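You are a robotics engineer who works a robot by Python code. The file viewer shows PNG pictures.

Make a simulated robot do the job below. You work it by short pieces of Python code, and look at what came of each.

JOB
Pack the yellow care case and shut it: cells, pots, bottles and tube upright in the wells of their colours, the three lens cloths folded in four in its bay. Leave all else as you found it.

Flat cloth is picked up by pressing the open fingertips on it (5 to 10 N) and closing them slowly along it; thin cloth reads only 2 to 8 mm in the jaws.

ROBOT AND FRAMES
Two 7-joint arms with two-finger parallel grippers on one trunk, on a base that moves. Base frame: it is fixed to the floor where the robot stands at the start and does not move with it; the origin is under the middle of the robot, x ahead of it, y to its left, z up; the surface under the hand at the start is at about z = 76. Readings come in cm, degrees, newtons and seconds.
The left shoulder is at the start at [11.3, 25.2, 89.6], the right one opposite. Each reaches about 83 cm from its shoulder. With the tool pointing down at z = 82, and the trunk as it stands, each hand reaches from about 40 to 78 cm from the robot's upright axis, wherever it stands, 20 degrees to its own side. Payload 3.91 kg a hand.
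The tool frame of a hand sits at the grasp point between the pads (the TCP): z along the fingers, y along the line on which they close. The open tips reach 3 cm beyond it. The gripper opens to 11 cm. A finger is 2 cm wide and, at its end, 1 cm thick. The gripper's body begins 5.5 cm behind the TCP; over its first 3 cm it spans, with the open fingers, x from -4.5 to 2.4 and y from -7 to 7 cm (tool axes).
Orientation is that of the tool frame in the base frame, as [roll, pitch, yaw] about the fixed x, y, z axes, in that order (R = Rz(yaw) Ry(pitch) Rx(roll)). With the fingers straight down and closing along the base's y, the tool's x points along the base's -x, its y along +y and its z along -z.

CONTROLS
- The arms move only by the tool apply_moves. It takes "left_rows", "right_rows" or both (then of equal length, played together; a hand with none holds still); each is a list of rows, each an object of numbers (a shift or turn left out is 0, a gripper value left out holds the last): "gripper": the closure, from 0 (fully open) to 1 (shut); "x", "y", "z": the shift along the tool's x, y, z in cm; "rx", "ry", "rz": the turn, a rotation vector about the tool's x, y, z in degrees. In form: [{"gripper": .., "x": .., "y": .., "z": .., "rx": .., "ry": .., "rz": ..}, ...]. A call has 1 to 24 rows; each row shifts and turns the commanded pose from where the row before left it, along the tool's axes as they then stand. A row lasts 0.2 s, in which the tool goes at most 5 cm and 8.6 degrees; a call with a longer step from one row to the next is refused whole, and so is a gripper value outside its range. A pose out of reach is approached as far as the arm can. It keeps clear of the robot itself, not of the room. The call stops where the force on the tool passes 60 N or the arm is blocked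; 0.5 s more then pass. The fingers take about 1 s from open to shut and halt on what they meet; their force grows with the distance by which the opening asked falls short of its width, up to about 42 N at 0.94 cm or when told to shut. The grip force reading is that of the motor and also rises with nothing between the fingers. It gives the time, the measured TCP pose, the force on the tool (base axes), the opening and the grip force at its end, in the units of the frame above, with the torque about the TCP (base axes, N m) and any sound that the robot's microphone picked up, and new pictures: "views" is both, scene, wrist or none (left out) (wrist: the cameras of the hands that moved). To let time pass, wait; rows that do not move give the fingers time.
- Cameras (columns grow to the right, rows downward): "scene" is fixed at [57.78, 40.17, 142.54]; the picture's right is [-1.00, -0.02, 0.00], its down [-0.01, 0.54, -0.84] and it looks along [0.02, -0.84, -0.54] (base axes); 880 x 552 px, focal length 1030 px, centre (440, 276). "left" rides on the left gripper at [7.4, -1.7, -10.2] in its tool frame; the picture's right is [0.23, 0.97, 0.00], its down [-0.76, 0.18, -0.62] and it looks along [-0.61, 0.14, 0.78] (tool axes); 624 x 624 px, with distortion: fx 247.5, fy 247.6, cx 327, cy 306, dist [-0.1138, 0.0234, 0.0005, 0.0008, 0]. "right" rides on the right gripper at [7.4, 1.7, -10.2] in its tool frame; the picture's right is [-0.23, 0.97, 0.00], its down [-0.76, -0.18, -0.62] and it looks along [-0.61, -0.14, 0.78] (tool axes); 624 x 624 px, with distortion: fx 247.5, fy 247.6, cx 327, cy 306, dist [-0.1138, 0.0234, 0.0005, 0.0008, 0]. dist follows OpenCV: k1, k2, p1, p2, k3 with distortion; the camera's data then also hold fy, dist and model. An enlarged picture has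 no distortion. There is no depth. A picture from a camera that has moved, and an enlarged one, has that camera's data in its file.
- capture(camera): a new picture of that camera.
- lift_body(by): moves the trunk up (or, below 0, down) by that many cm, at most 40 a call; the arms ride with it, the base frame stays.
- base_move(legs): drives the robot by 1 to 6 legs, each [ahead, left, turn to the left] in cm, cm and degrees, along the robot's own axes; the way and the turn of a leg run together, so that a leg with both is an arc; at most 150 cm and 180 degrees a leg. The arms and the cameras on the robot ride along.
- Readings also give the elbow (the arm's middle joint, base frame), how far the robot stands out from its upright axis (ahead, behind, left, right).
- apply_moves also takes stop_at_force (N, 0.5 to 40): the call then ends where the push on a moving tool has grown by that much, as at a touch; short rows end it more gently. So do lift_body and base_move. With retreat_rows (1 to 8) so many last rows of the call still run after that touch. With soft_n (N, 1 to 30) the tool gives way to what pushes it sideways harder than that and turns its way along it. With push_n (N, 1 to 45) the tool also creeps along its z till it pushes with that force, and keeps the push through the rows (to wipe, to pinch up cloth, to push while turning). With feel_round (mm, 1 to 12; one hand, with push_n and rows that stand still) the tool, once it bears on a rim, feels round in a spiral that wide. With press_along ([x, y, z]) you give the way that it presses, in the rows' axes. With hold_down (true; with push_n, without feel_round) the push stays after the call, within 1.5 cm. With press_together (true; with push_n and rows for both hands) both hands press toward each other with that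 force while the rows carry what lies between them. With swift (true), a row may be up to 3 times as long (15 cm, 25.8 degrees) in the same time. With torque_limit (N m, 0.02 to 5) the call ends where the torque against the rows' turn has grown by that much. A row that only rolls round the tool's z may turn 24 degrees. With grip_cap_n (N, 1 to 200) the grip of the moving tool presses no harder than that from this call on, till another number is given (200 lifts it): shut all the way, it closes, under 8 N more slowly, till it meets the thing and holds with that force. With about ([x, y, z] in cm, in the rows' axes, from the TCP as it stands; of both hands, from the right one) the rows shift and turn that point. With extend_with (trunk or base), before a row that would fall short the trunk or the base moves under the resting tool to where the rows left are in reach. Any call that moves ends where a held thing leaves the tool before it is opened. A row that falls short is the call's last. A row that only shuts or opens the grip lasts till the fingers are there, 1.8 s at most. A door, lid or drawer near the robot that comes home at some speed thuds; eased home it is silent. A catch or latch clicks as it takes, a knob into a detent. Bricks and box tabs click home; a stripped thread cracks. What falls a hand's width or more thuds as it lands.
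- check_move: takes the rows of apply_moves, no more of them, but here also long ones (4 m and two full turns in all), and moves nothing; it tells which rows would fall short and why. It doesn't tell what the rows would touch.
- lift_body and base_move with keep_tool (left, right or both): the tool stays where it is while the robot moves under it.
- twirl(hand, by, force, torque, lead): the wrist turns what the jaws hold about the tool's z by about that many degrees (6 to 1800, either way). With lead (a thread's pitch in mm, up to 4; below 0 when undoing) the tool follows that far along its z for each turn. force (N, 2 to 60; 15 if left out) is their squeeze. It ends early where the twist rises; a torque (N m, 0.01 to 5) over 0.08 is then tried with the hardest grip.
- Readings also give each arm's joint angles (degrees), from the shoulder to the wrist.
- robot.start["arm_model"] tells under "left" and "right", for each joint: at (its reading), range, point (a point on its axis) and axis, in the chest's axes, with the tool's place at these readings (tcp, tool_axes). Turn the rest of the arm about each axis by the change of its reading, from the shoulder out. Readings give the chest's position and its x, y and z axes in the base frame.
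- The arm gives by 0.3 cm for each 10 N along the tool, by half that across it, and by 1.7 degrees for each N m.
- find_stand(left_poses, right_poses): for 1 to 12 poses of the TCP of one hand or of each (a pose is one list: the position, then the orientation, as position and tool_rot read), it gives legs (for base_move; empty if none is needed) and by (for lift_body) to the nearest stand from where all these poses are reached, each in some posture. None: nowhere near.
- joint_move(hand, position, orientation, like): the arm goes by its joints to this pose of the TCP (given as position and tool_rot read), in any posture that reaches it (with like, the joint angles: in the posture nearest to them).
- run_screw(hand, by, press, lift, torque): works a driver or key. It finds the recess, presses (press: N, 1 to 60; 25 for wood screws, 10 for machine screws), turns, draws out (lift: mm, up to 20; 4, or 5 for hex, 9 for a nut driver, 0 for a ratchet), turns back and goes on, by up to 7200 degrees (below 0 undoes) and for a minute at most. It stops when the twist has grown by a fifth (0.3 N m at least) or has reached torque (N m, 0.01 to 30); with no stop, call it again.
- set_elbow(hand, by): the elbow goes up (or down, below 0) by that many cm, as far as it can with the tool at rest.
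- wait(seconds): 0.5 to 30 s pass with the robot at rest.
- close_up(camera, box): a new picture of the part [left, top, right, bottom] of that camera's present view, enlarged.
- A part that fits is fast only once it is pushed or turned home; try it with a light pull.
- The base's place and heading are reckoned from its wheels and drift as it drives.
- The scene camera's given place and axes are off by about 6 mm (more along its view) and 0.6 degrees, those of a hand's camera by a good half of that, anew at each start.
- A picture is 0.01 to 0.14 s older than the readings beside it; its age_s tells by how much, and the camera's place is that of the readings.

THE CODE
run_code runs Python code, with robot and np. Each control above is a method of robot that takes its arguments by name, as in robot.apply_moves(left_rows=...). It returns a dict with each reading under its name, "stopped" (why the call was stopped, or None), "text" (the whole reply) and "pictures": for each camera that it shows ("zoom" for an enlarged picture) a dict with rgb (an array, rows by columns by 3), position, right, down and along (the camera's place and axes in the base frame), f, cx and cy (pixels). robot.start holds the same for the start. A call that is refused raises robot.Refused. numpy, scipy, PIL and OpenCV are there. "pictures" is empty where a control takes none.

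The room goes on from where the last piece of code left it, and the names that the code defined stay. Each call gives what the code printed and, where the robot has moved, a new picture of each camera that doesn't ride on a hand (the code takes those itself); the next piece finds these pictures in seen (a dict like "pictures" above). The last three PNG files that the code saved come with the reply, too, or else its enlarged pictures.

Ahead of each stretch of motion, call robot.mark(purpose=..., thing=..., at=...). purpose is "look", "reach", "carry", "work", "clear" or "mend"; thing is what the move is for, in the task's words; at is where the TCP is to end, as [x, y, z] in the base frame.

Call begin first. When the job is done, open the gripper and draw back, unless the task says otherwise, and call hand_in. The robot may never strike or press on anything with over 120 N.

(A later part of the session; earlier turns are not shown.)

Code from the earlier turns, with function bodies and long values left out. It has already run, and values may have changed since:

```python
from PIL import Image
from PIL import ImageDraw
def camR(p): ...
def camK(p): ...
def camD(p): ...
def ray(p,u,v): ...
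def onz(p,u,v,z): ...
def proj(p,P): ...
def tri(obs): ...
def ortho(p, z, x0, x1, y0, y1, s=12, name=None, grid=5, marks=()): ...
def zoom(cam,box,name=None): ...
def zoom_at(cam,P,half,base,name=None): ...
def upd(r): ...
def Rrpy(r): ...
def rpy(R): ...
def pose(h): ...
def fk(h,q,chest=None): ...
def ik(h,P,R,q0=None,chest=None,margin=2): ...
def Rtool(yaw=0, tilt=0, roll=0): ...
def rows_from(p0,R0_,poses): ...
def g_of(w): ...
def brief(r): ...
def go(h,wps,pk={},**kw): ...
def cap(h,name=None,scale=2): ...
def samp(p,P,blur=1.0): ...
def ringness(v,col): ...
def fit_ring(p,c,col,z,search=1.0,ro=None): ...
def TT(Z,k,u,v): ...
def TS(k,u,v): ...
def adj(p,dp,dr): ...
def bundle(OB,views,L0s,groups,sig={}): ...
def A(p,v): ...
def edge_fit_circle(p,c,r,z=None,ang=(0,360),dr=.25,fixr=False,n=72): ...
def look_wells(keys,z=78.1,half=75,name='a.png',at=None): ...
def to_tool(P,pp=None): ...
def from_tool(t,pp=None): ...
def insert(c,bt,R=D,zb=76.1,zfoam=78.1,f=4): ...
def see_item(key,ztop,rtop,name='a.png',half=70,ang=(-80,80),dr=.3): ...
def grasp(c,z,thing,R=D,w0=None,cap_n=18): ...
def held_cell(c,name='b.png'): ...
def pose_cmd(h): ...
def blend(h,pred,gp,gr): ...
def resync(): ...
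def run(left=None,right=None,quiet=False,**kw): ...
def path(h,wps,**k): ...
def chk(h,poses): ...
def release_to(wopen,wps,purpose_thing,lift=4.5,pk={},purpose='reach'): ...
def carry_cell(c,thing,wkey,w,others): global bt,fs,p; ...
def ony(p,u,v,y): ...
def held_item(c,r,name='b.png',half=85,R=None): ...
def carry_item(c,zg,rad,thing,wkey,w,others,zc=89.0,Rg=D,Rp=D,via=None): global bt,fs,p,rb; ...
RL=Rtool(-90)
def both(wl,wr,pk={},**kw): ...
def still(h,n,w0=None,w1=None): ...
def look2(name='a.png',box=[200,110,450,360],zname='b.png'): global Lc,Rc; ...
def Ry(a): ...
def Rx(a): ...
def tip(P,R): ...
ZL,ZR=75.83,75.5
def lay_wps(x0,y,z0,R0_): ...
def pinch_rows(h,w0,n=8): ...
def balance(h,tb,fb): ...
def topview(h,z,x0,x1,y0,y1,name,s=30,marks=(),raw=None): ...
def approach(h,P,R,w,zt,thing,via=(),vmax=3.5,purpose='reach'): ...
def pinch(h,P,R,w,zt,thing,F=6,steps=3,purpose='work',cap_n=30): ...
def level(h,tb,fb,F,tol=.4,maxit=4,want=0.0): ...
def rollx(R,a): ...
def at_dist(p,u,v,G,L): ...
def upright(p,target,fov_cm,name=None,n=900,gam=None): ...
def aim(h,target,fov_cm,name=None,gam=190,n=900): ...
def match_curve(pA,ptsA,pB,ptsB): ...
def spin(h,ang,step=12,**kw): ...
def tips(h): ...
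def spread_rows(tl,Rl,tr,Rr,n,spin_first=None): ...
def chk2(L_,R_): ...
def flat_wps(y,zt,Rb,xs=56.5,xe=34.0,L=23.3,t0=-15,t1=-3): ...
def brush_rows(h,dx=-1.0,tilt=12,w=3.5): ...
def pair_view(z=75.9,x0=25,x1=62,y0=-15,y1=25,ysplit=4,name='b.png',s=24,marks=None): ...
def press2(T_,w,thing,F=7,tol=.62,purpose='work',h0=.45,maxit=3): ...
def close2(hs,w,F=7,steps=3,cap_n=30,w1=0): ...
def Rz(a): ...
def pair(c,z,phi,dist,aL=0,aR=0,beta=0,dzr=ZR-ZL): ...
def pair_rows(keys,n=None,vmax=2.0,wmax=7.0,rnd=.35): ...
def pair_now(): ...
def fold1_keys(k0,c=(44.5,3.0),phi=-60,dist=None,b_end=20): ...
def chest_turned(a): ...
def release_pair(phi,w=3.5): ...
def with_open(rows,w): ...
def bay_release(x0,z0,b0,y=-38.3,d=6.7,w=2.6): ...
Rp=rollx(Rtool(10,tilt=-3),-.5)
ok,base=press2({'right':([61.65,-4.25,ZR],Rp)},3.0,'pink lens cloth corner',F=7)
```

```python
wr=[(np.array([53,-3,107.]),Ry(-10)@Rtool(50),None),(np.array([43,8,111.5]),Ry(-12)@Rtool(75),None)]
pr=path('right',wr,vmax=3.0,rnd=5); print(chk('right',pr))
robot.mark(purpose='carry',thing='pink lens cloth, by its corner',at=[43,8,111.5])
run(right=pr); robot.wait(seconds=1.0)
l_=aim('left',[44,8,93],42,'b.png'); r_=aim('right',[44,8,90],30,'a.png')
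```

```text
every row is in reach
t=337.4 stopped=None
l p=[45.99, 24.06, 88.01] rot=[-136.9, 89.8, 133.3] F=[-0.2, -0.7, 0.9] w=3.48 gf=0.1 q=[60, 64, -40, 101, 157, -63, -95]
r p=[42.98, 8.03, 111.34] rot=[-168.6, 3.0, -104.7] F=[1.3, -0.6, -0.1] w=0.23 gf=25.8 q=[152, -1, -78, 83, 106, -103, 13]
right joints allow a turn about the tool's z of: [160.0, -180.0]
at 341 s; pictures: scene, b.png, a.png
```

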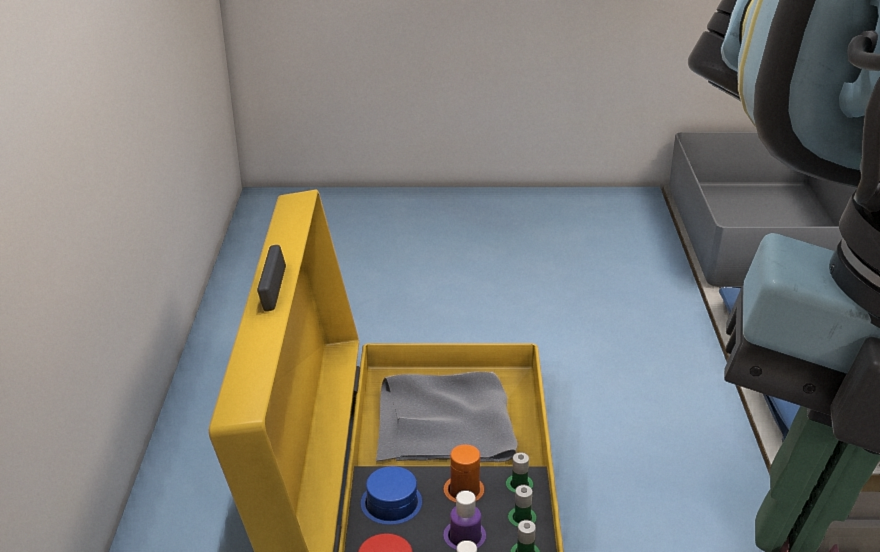

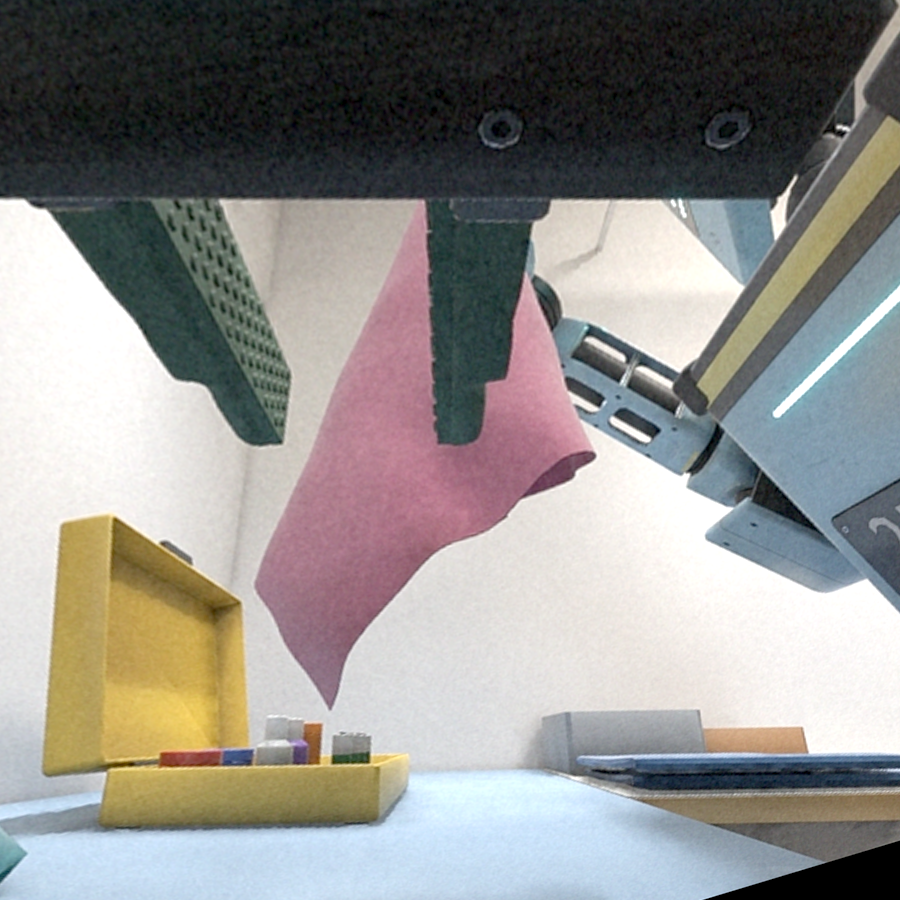

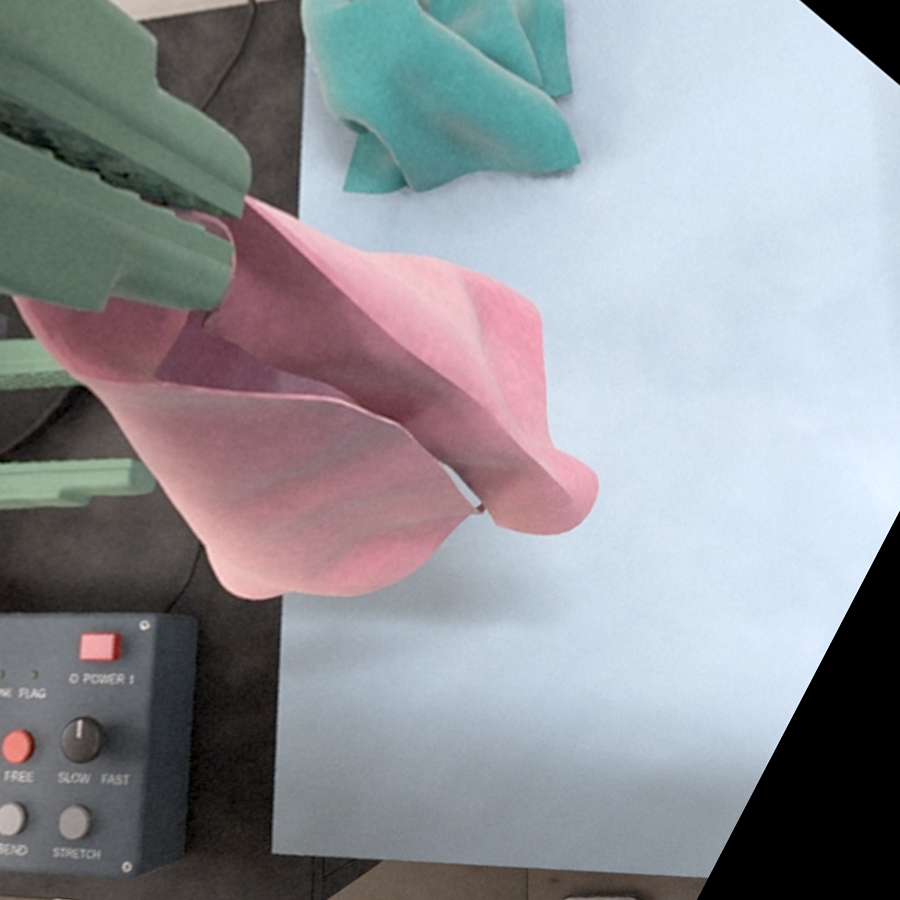

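```python
r2=aim('right',[42,5,88],16,'a.png'); l2=aim('left',[43,8,87],26,'b.png')
print(r2['position'],l2['position'])
```

```text
[ 37.43   1.32 120.54] [44.12 34.26 80.6 ]
at 341 s; pictures: a.png, b.png
```

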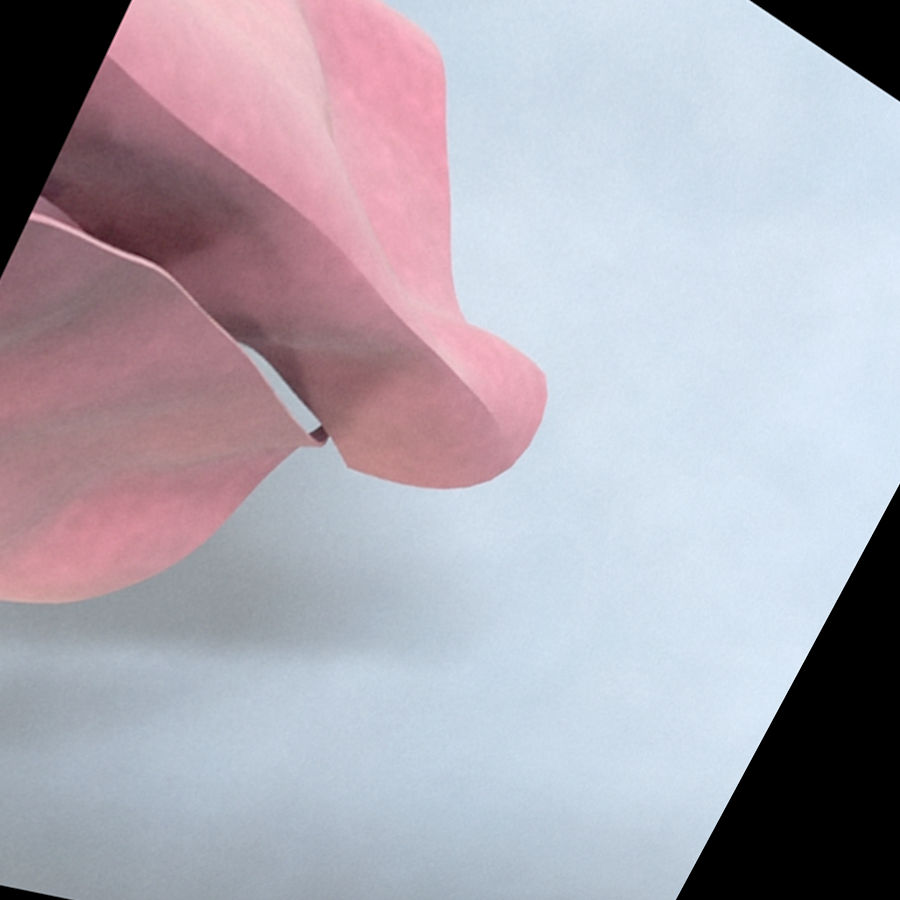

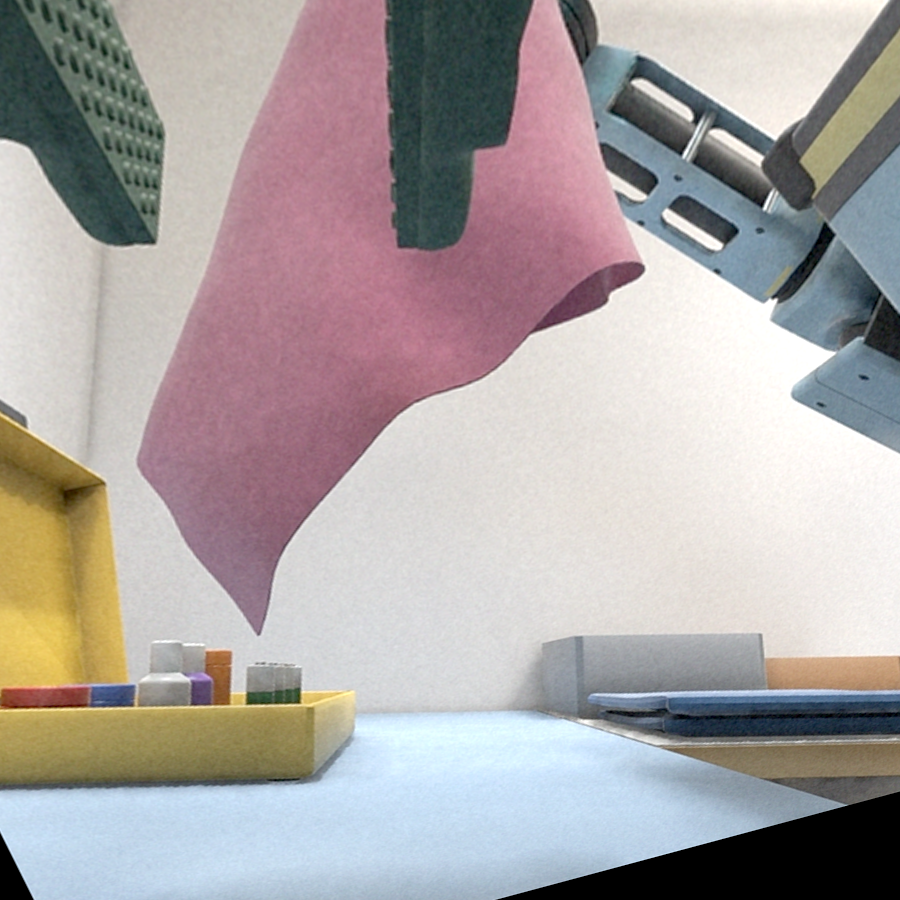

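```python
def epi(pa,uvs,pb,name,d0=15,d1=45,step=2):
    I=Image.fromarray(pb['rgb']); dr=ImageDraw.Draw(I)
    for k,(u,v) in enumerate(uvs):
        dd=ray(pa,u,v); dd=dd/np.linalg.norm(dd); ds=np.arange(d0,d1,step); P=np.array(pa['position'])+ds[:,None]*dd; uv=proj(pb,P)
        col=[(255,0,0),(0,0,255),(0,130,0),(0,0,0),(255,140,0)][k%5]
        dr.line([tuple(x) for x in uv],fill=col)
        for x,p in zip(uv,P): dr.ellipse([x[0]-2,x[1]-2,x[0]+2,x[1]+2],fill=col); dr.text((x[0]+3,x[1]+2),'%.0f,%.0f,%.0f'%tuple(p),fill=col)
    I.save(name)
epi(l2,[(258,635),(138,464),(645,268),(607,303)],r_,'a.png',18,42,3)
epi(r2,[(348,467),(322,445),(546,385),(497,420)],l2,'b.png',24,44,2)
```

```text
at 341 s; pictures: a.png, b.png
```

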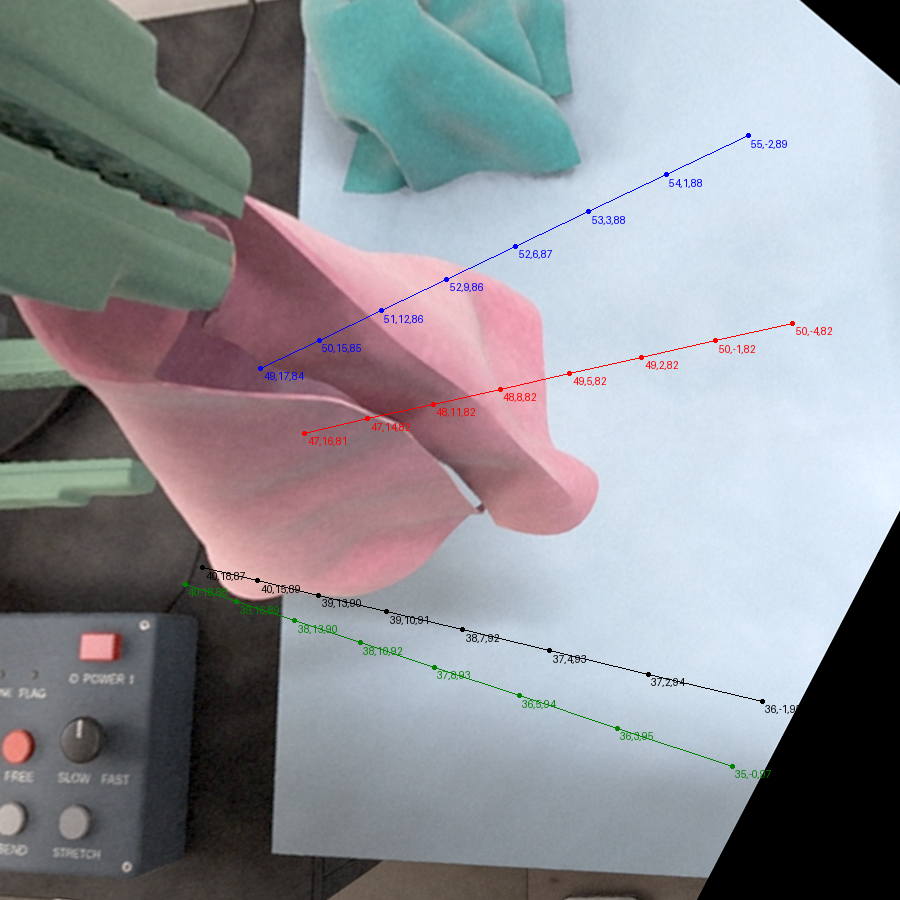

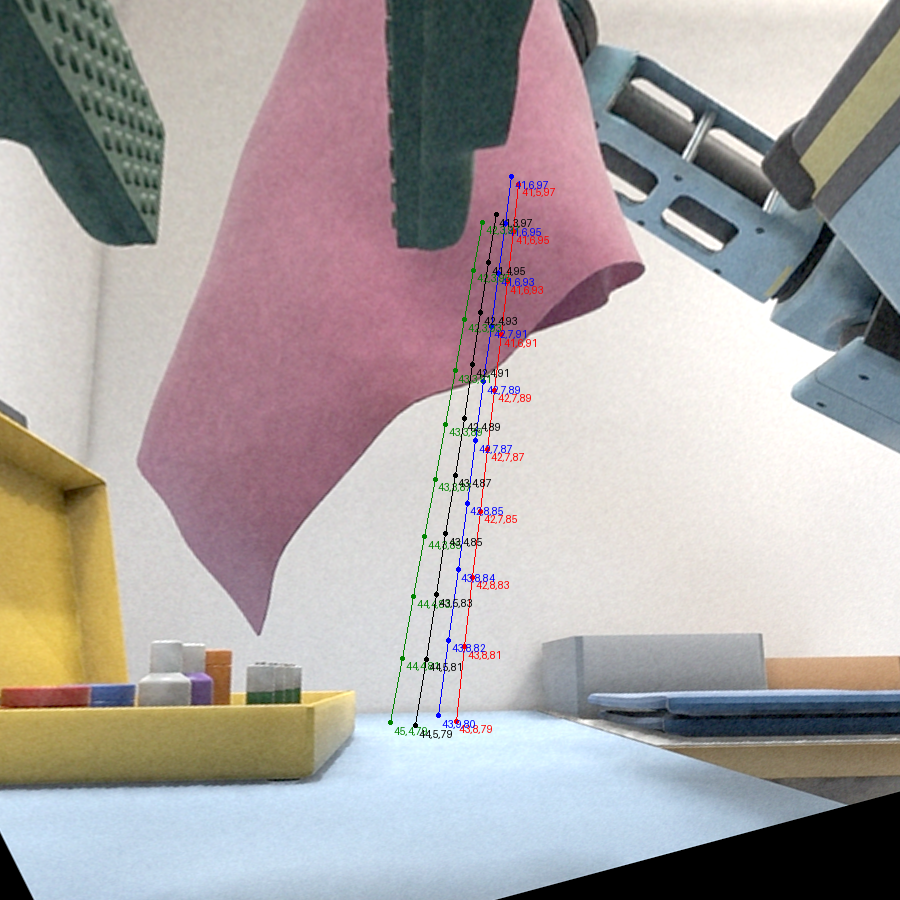

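```python
Rt=Rx(40)@Rtool(-55)
Rm=Rx(15)@Ry(-8)@Rtool(10)
wr=[(tip([45,6.5,108.3],Rm),Rm,None),(tip([46,5,108],Rt),Rt,None)]
pr=path('right',wr,vmax=3.0); print(len(pr),chk('right',pr))
q=None
for p in pr[::3]+[pr[-1]]:
    q,e=ik('right',p[0],p[1],q); print(np.round(q),round(e,2))
```

```text
21 every row is in reach
[ 151.   -0.  -78.   83.  106. -102.   16.] 0.0
[151.   3. -79.  85. 109. -99.  36.] 0.0
[150.   7. -79.  87. 111. -94.  55.] 0.0
[150.  11. -80.  91. 111. -88.  76.] 0.0
[148.  15. -80.  92. 115. -83.  92.] 0.0
[146.  20. -80.  94. 119. -77. 108.] 0.0
[144.  25. -81.  98. 121. -68. 125.] 0.0
[143.  27. -82. 100. 121. -65. 131.] 0.0
at 341 s; pictures: scene
```

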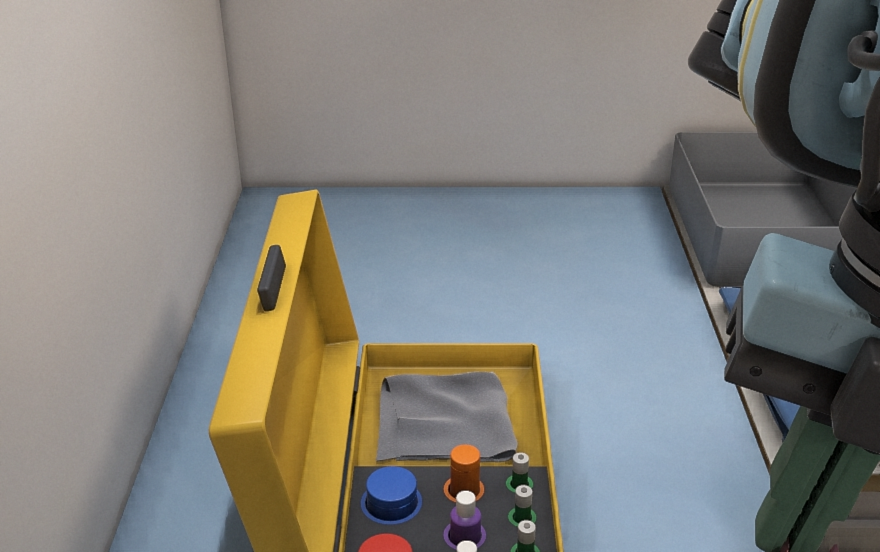

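```python
robot.mark(purpose='work',thing='pink lens cloth, turn a side corner to the left hand',at=list(pr[-1][0]))
run(right=pr); robot.wait(seconds=0.8)
l_=aim('left',[46,5,93],38,'b.png'); r_=aim('right',[46,5,90],28,'a.png')
```

```text
t=345.4 stopped=None
l p=[45.98, 24.07, 88.03] rot=[-141.3, 89.8, 129.0] F=[0.0, -0.9, 1.0] w=3.48 gf=0.0 q=[60, 64, -40, 101, 157, -63, -94]
r p=[46.02, 3.07, 110.16] rot=[154.5, -31.7, 132.5] F=[0.8, -0.2, -0.6] w=0.23 gf=25.9 q=[143, 27, -80, 100, 120, -65, 132]
right joints allow a turn about the tool's z of: [60.0, -310.0]
at 347 s; pictures: scene, b.png, a.png
```

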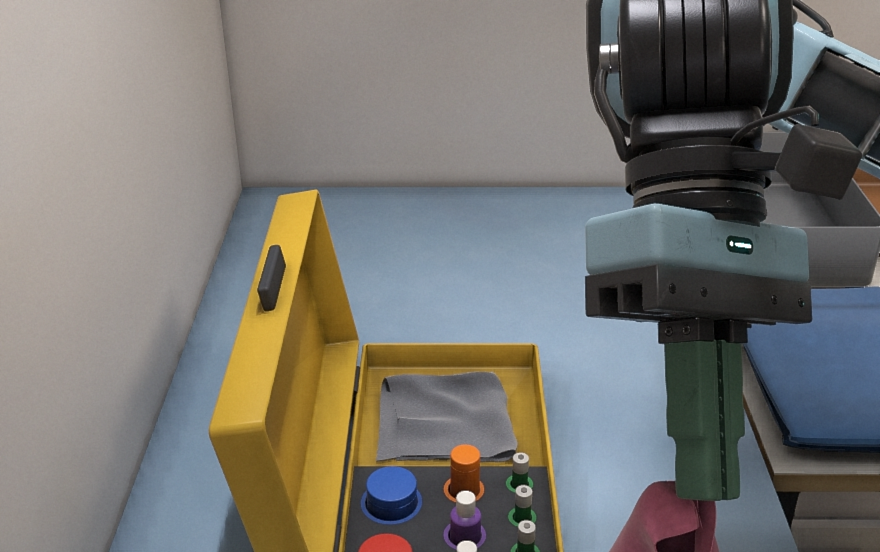

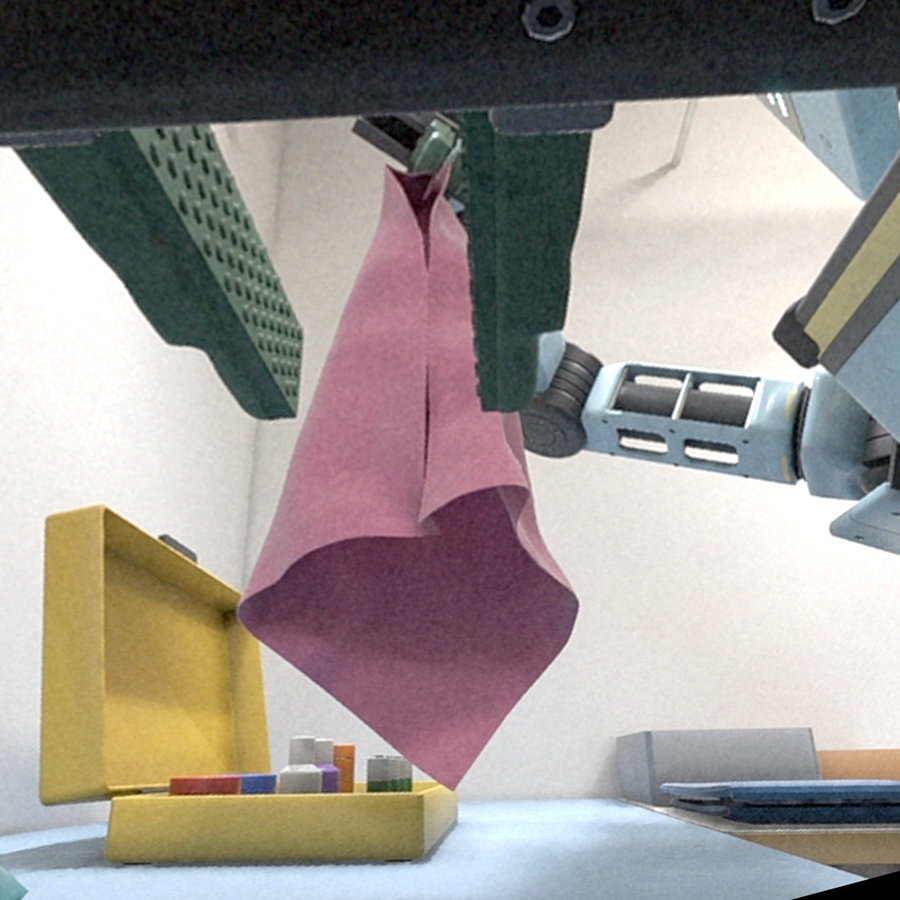

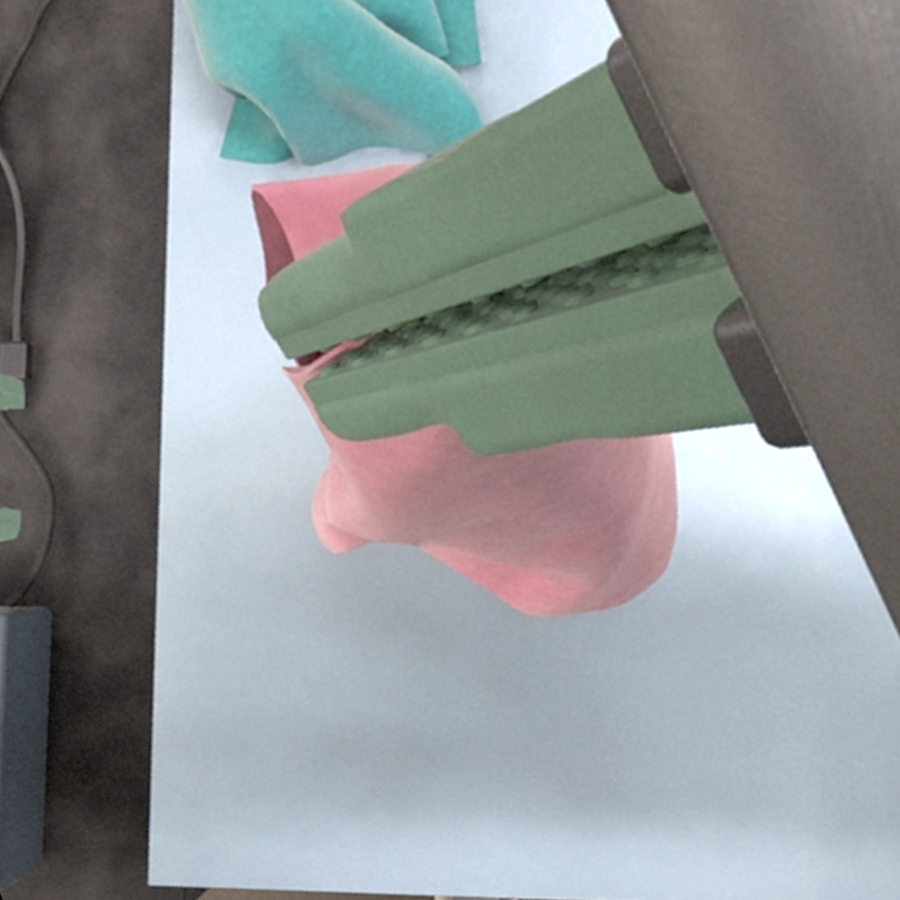

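```python
Rt2=Rx(30)@Rtool(-55)
wr=[(tip([39.5,12.5,105.5],Rt),Rt,None),(tip([39.5,11,102.5],Rt),Rt,None),(tip([39.5,-1,91],Rt),Rt,None),(tip([39.5,-13.5,82],Rt2),Rt2,None)]
wl=[(np.array([45,30,93.]),Rx(-60)@RL,None),(np.array([43,27,97.]),Rx(-25)@RL,None),(np.array([41,10,93.]),RL,3.6)]
n=max(len(path('left',wl,vmax=2.4)),len(path('right',wr,vmax=2.4))); pl,pr=path('left',wl,n=n),path('right',wr,n=n,rnd=2)
print(n,chk2(pl,pr))
for a,b in zip(pl,pr): print(np.round(a[0]+3*a[1][:,2],1),np.round(b[0]+3*b[1][:,2],1))
```

```text
21 every row is in reach
[45.9 21.5 88.3] [ 45.3   5.8 107.7]
[45.8 22.6 88.9] [ 43.8   7.5 107.1]
[45.6 23.6 89.5] [ 42.3   9.2 106.6]
[45.4 24.7 90. ] [ 40.9  10.9 106. ]
[45.2 25.8 90.6] [ 39.7  12.  105.1]
[45.1 26.7 91.2] [ 39.5  11.4 103.3]
[44.8 27.1 91.7] [ 39.5  10.  101.5]
[44.6 27.  92. ] [39.5  8.3 99.9]
[44.3 26.7 92.4] [39.5  6.6 98.3]
[44.  26.5 92.8] [39.5  4.9 96.7]
[43.7 26.2 93.2] [39.5  3.3 95.1]
[43.4 26.  93.6] [39.5  1.6 93.5]
[43.1 25.6 94. ] [39.5 -0.1 91.9]
[42.8 24.2 93.8] [39.5 -1.9 90.4]
[42.5 22.  93.2] [39.5 -3.8 89. ]
[42.2 19.6 92.5] [39.5 -5.7 87.6]
[41.9 17.2 91.9] [39.5 -7.7 86.2]
[41.6 14.8 91.2] [39.5 -9.6 84.8]
[41.3 12.4 90.6] [ 39.5 -11.6  83.4]
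[41.1 10.7 90.2] [ 39.5 -12.9  82.4]
[41. 10. 90.] [ 39.5 -13.5  82. ]
at 347 s; pictures: scene
```

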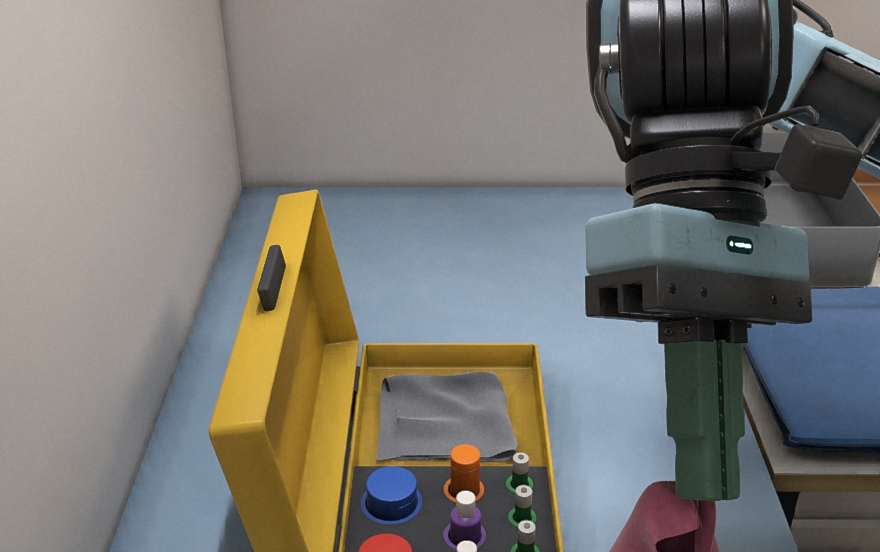

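```python
wr=[(tip([39.5,12.5,105.5],Rt),Rt,None),(tip([39.5,11,102.5],Rt),Rt,None),(tip([39.5,-1,91],Rt),Rt,None),(tip([39.5,-7,86],Rt),Rt,None)]
wl=[(np.array([45,30,93.]),Rx(-60)@RL,None),(np.array([43,27,96.]),Rx(-30)@RL,None),(np.array([41,16,93.]),Rx(-10)@RL,3.6)]
n=max(len(path('left',wl,vmax=2.4)),len(path('right',wr,vmax=2.4))); pl,pr=path('left',wl,n=n),path('right',wr,n=n,rnd=2)
robot.mark(purpose='work',thing='pink lens cloth, lay it out to free a second corner',at=list(pr[-1][0]))
run(left=pl,right=pr)
look2('a.png',None)
l_=aim('left',[39.5,2,79],30,'b.png'); r_=aim('right',[39.5,2,79],30,'c.png')
```

```text
t=350.8 stopped=None
l p=[40.96, 16.03, 93.01] rot=[179.7, 10.1, 90.1] F=[-0.5, -1.1, 0.7] w=3.48 gf=0.0 q=[108, 44, -59, 126, 95, -102, -10]
r p=[39.48, -9.0, 88.28] rot=[154.8, -31.6, 132.0] F=[0.7, -0.1, 0.1] w=0.23 gf=25.6 q=[128, 54, -100, 131, 100, -45, 128]
left joints allow a turn about the tool's z of: [160.0, -180.0]
right joints allow a turn about the tool's z of: [80.0, -300.0]
at 351 s; pictures: scene, a.png, b.png, c.png
```

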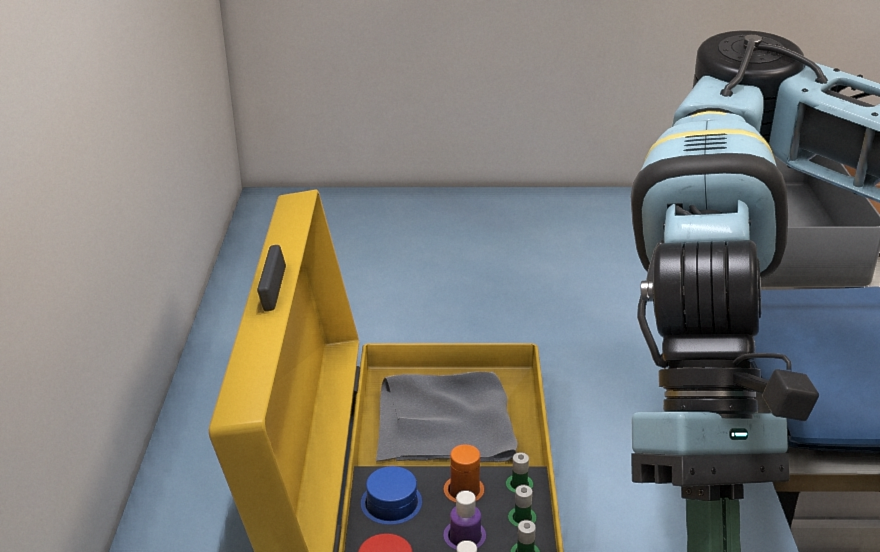

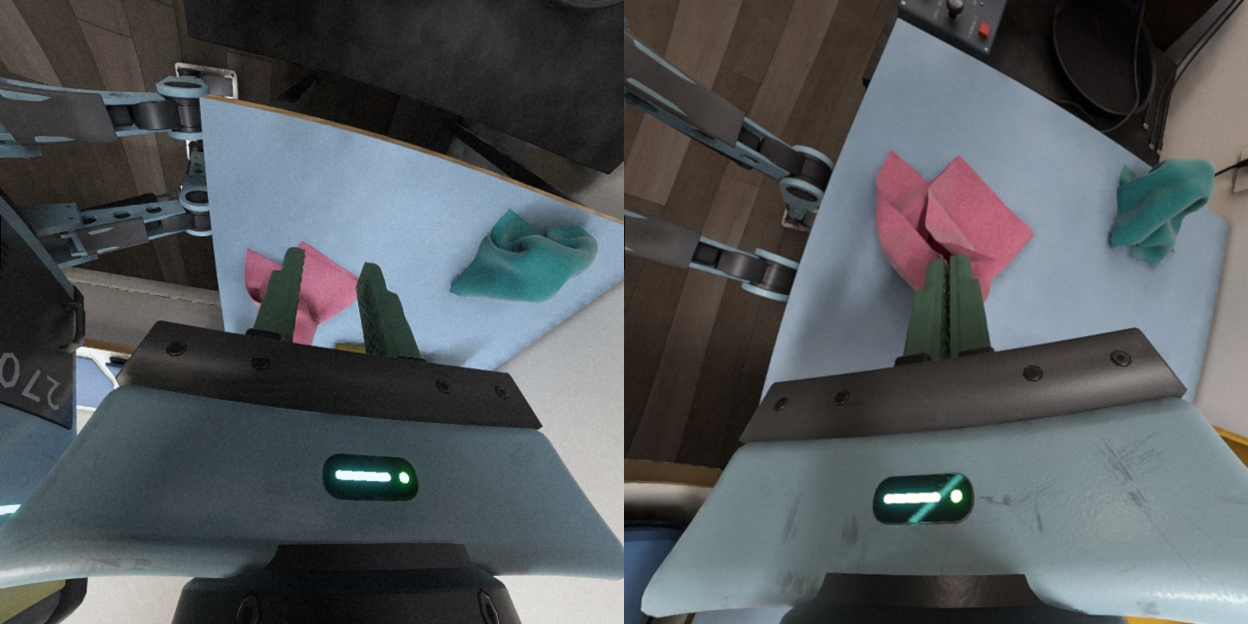

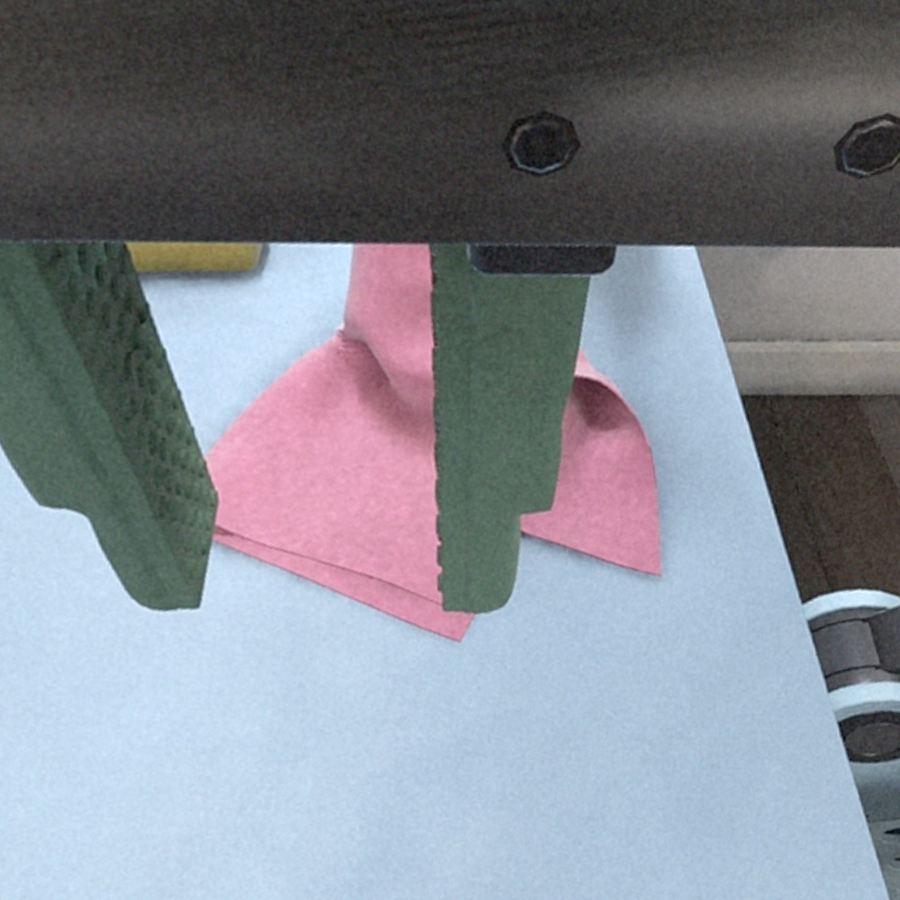

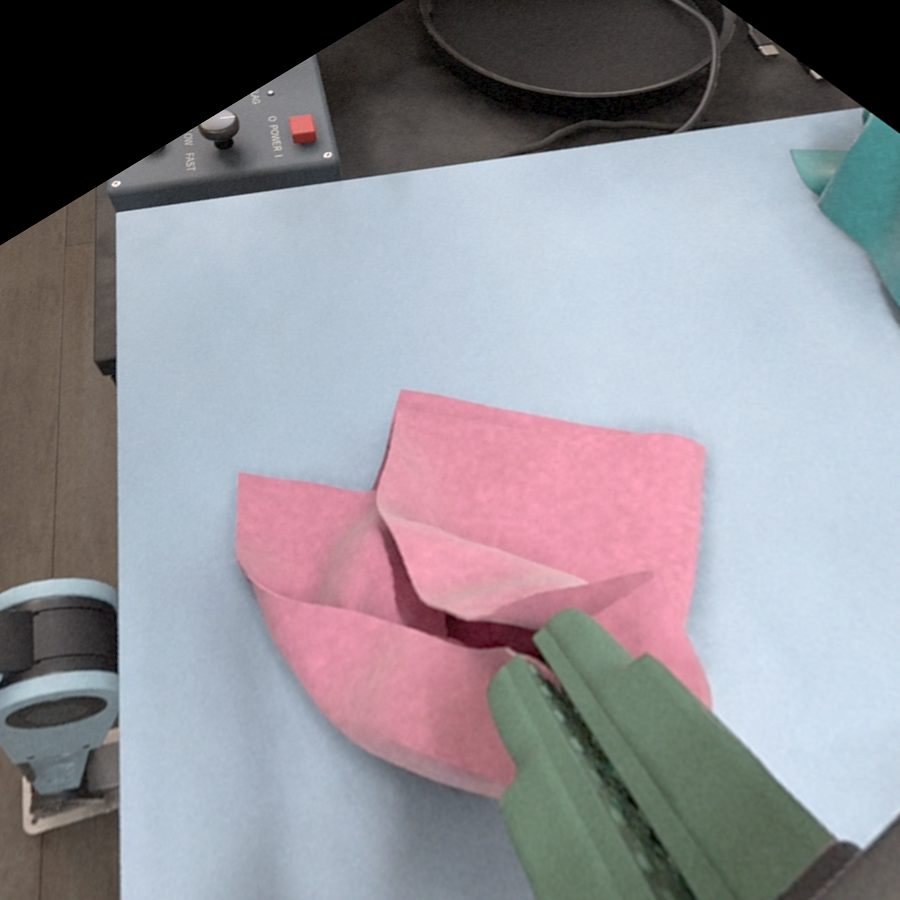

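```python
topview('right',76.0,30,52,-6,14,'a.png',s=40)
topview('left',76.0,30,52,-6,14,'b.png',s=40)
print(onz(r_,402,390,76.0),onz(r_,660,433,76.0),onz(r_,380,490,76.5),onz(l_,461,641,75.8),onz(l_,440,602,76.0),onz(l_,220,526,76.0))
```

```text
[38.63063834  6.78855115 76.        ] [47.9268947   2.62138787 76.        ] [36.98621793  2.33729852 76.5       ] [39.05843053  7.37359627 75.8       ] [39.75614197  6.01229018 76.        ] [47.52573943  2.87418908 76.        ]
at 351 s; pictures: a.png, b.png
```

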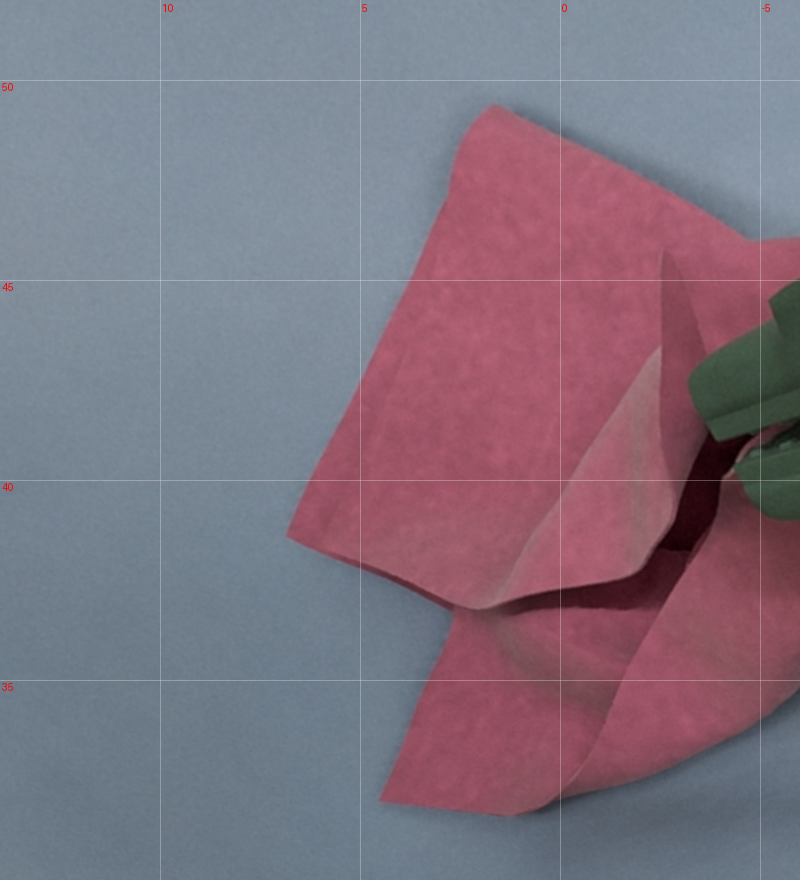

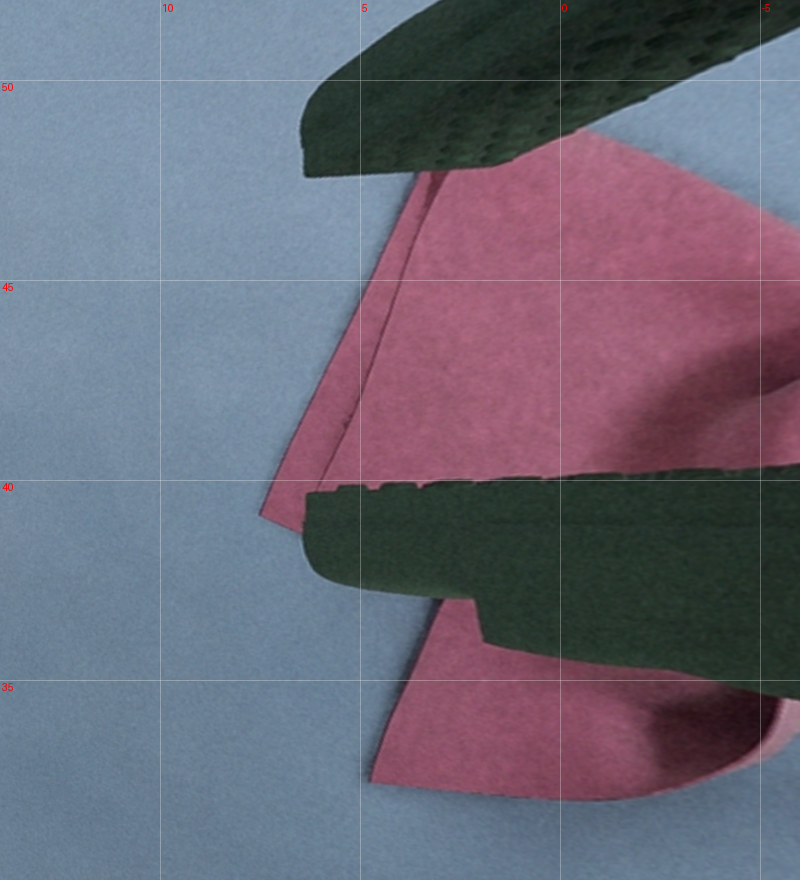

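```python
Rq=rollx(Rtool(-113),.5)
approach('left',[40.95,4.2],Rq,3.6,ZL,'pink lens cloth, second corner')
tp=tips('left'); e=Rq[:,1]
topview('left',75.9,34,48,-2,12,'b.png',s=60,marks=[tp+e*2.3,tp-e*2.3],raw='a.png')
```

```text
t=352.7 stopped=None
l p=[40.92, 4.25, 82.25] rot=[-179.3, 0.1, 66.7] F=[-0.5, -1.2, 0.3] w=3.48 gf=0.1 q=[107, 21, -80, 115, 78, -100, -22]
r p=[39.47, -8.97, 88.24] rot=[154.5, -32.0, 132.2] F=[0.9, 0.1, -0.1] w=0.23 gf=26.5 q=[127, 54, -100, 131, 100, -45, 127]
left joints allow a turn about the tool's z of: [150.0, -190.0]
at 353 s; pictures: scene, a.png, b.png
```

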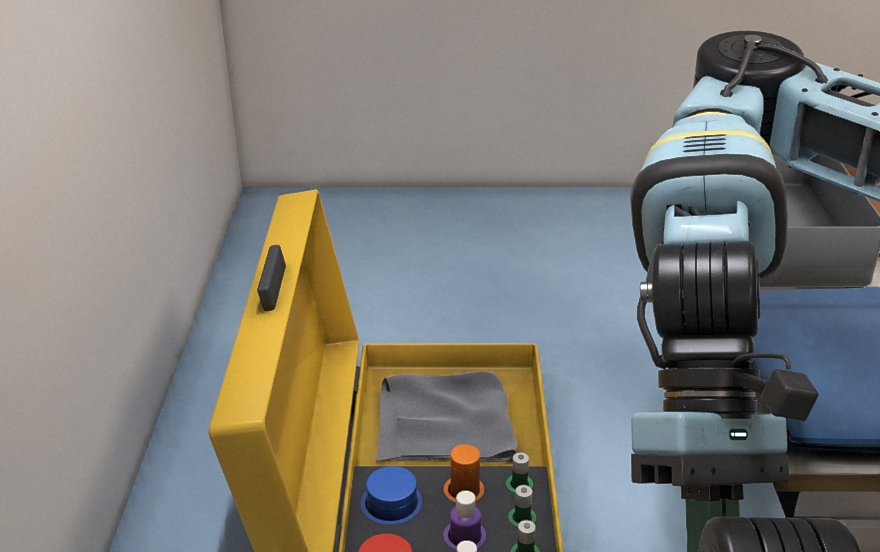

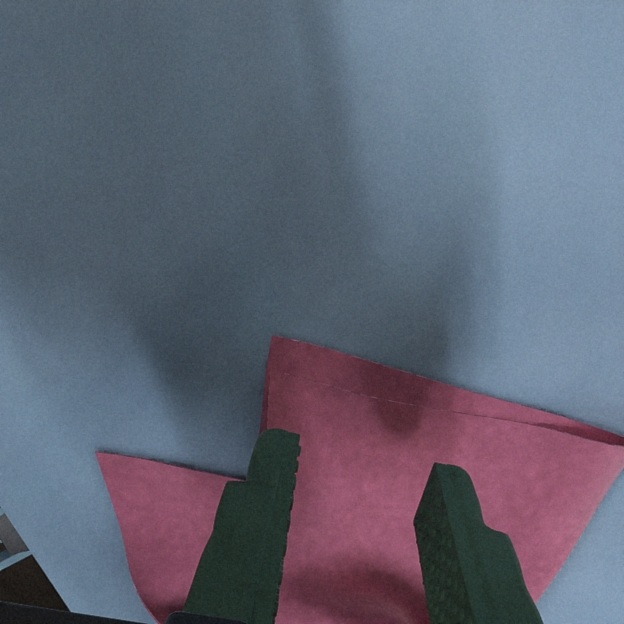

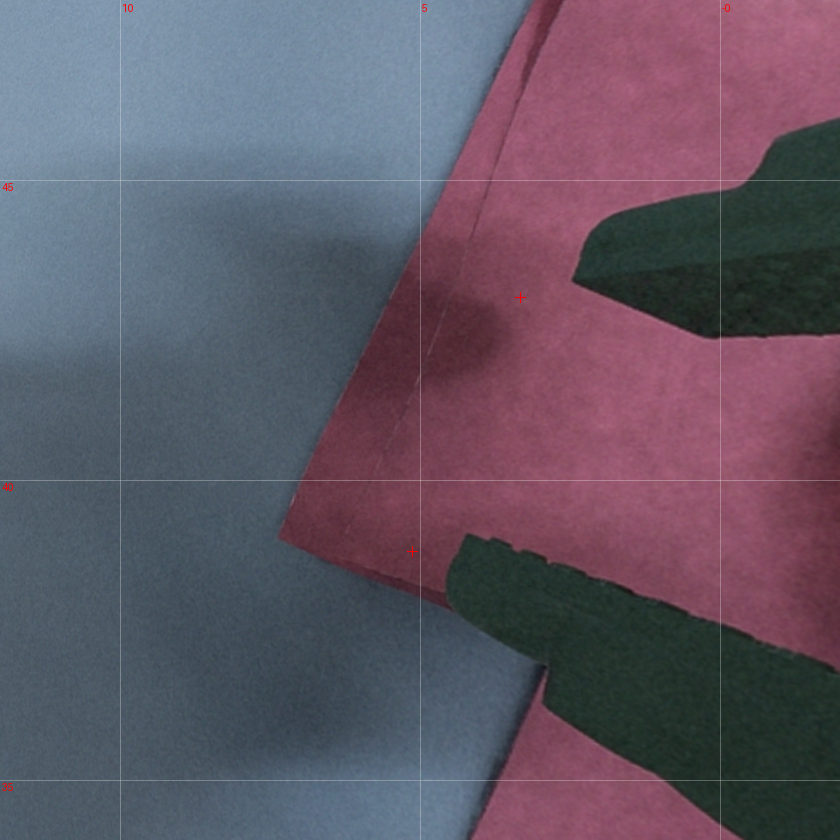

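```python
ok,base=press2({'left':([40.92,3.9,ZL+.1],Rq)},3.5,'pink lens cloth, second corner',F=6)
print(ok,tips('left'))
close2(['left'],3.5,F=6,steps=3,cap_n=30)
a=zoom('left',[250,170,420,340],'a.png'); r_=aim('right',[41,4,77],14,'b.png')
```

```text
left N 6.2 N(+y finger) 2.4 N(-y finger) 3.8 tau [ 0.05 -0.   -0.01]
True [40.89386029  3.86805284 75.93012469]
t=356.7 stopped=None
l p=[40.91, 3.9, 78.93] rot=[-179.6, 0.1, 67.3] F=[-1.3, -0.8, 5.3] w=0.21 gf=28.0 q=[104, 21, -82, 114, 74, -97, -23]
r p=[39.44, -8.98, 88.25] rot=[154.4, -32.0, 132.2] F=[1.1, 0.2, -0.4] w=0.23 gf=26.1 q=[127, 54, -100, 131, 100, -45, 127]
left joints allow a turn about the tool's z of: [150.0, -200.0]
at 357 s; pictures: scene, a.png, b.png
```

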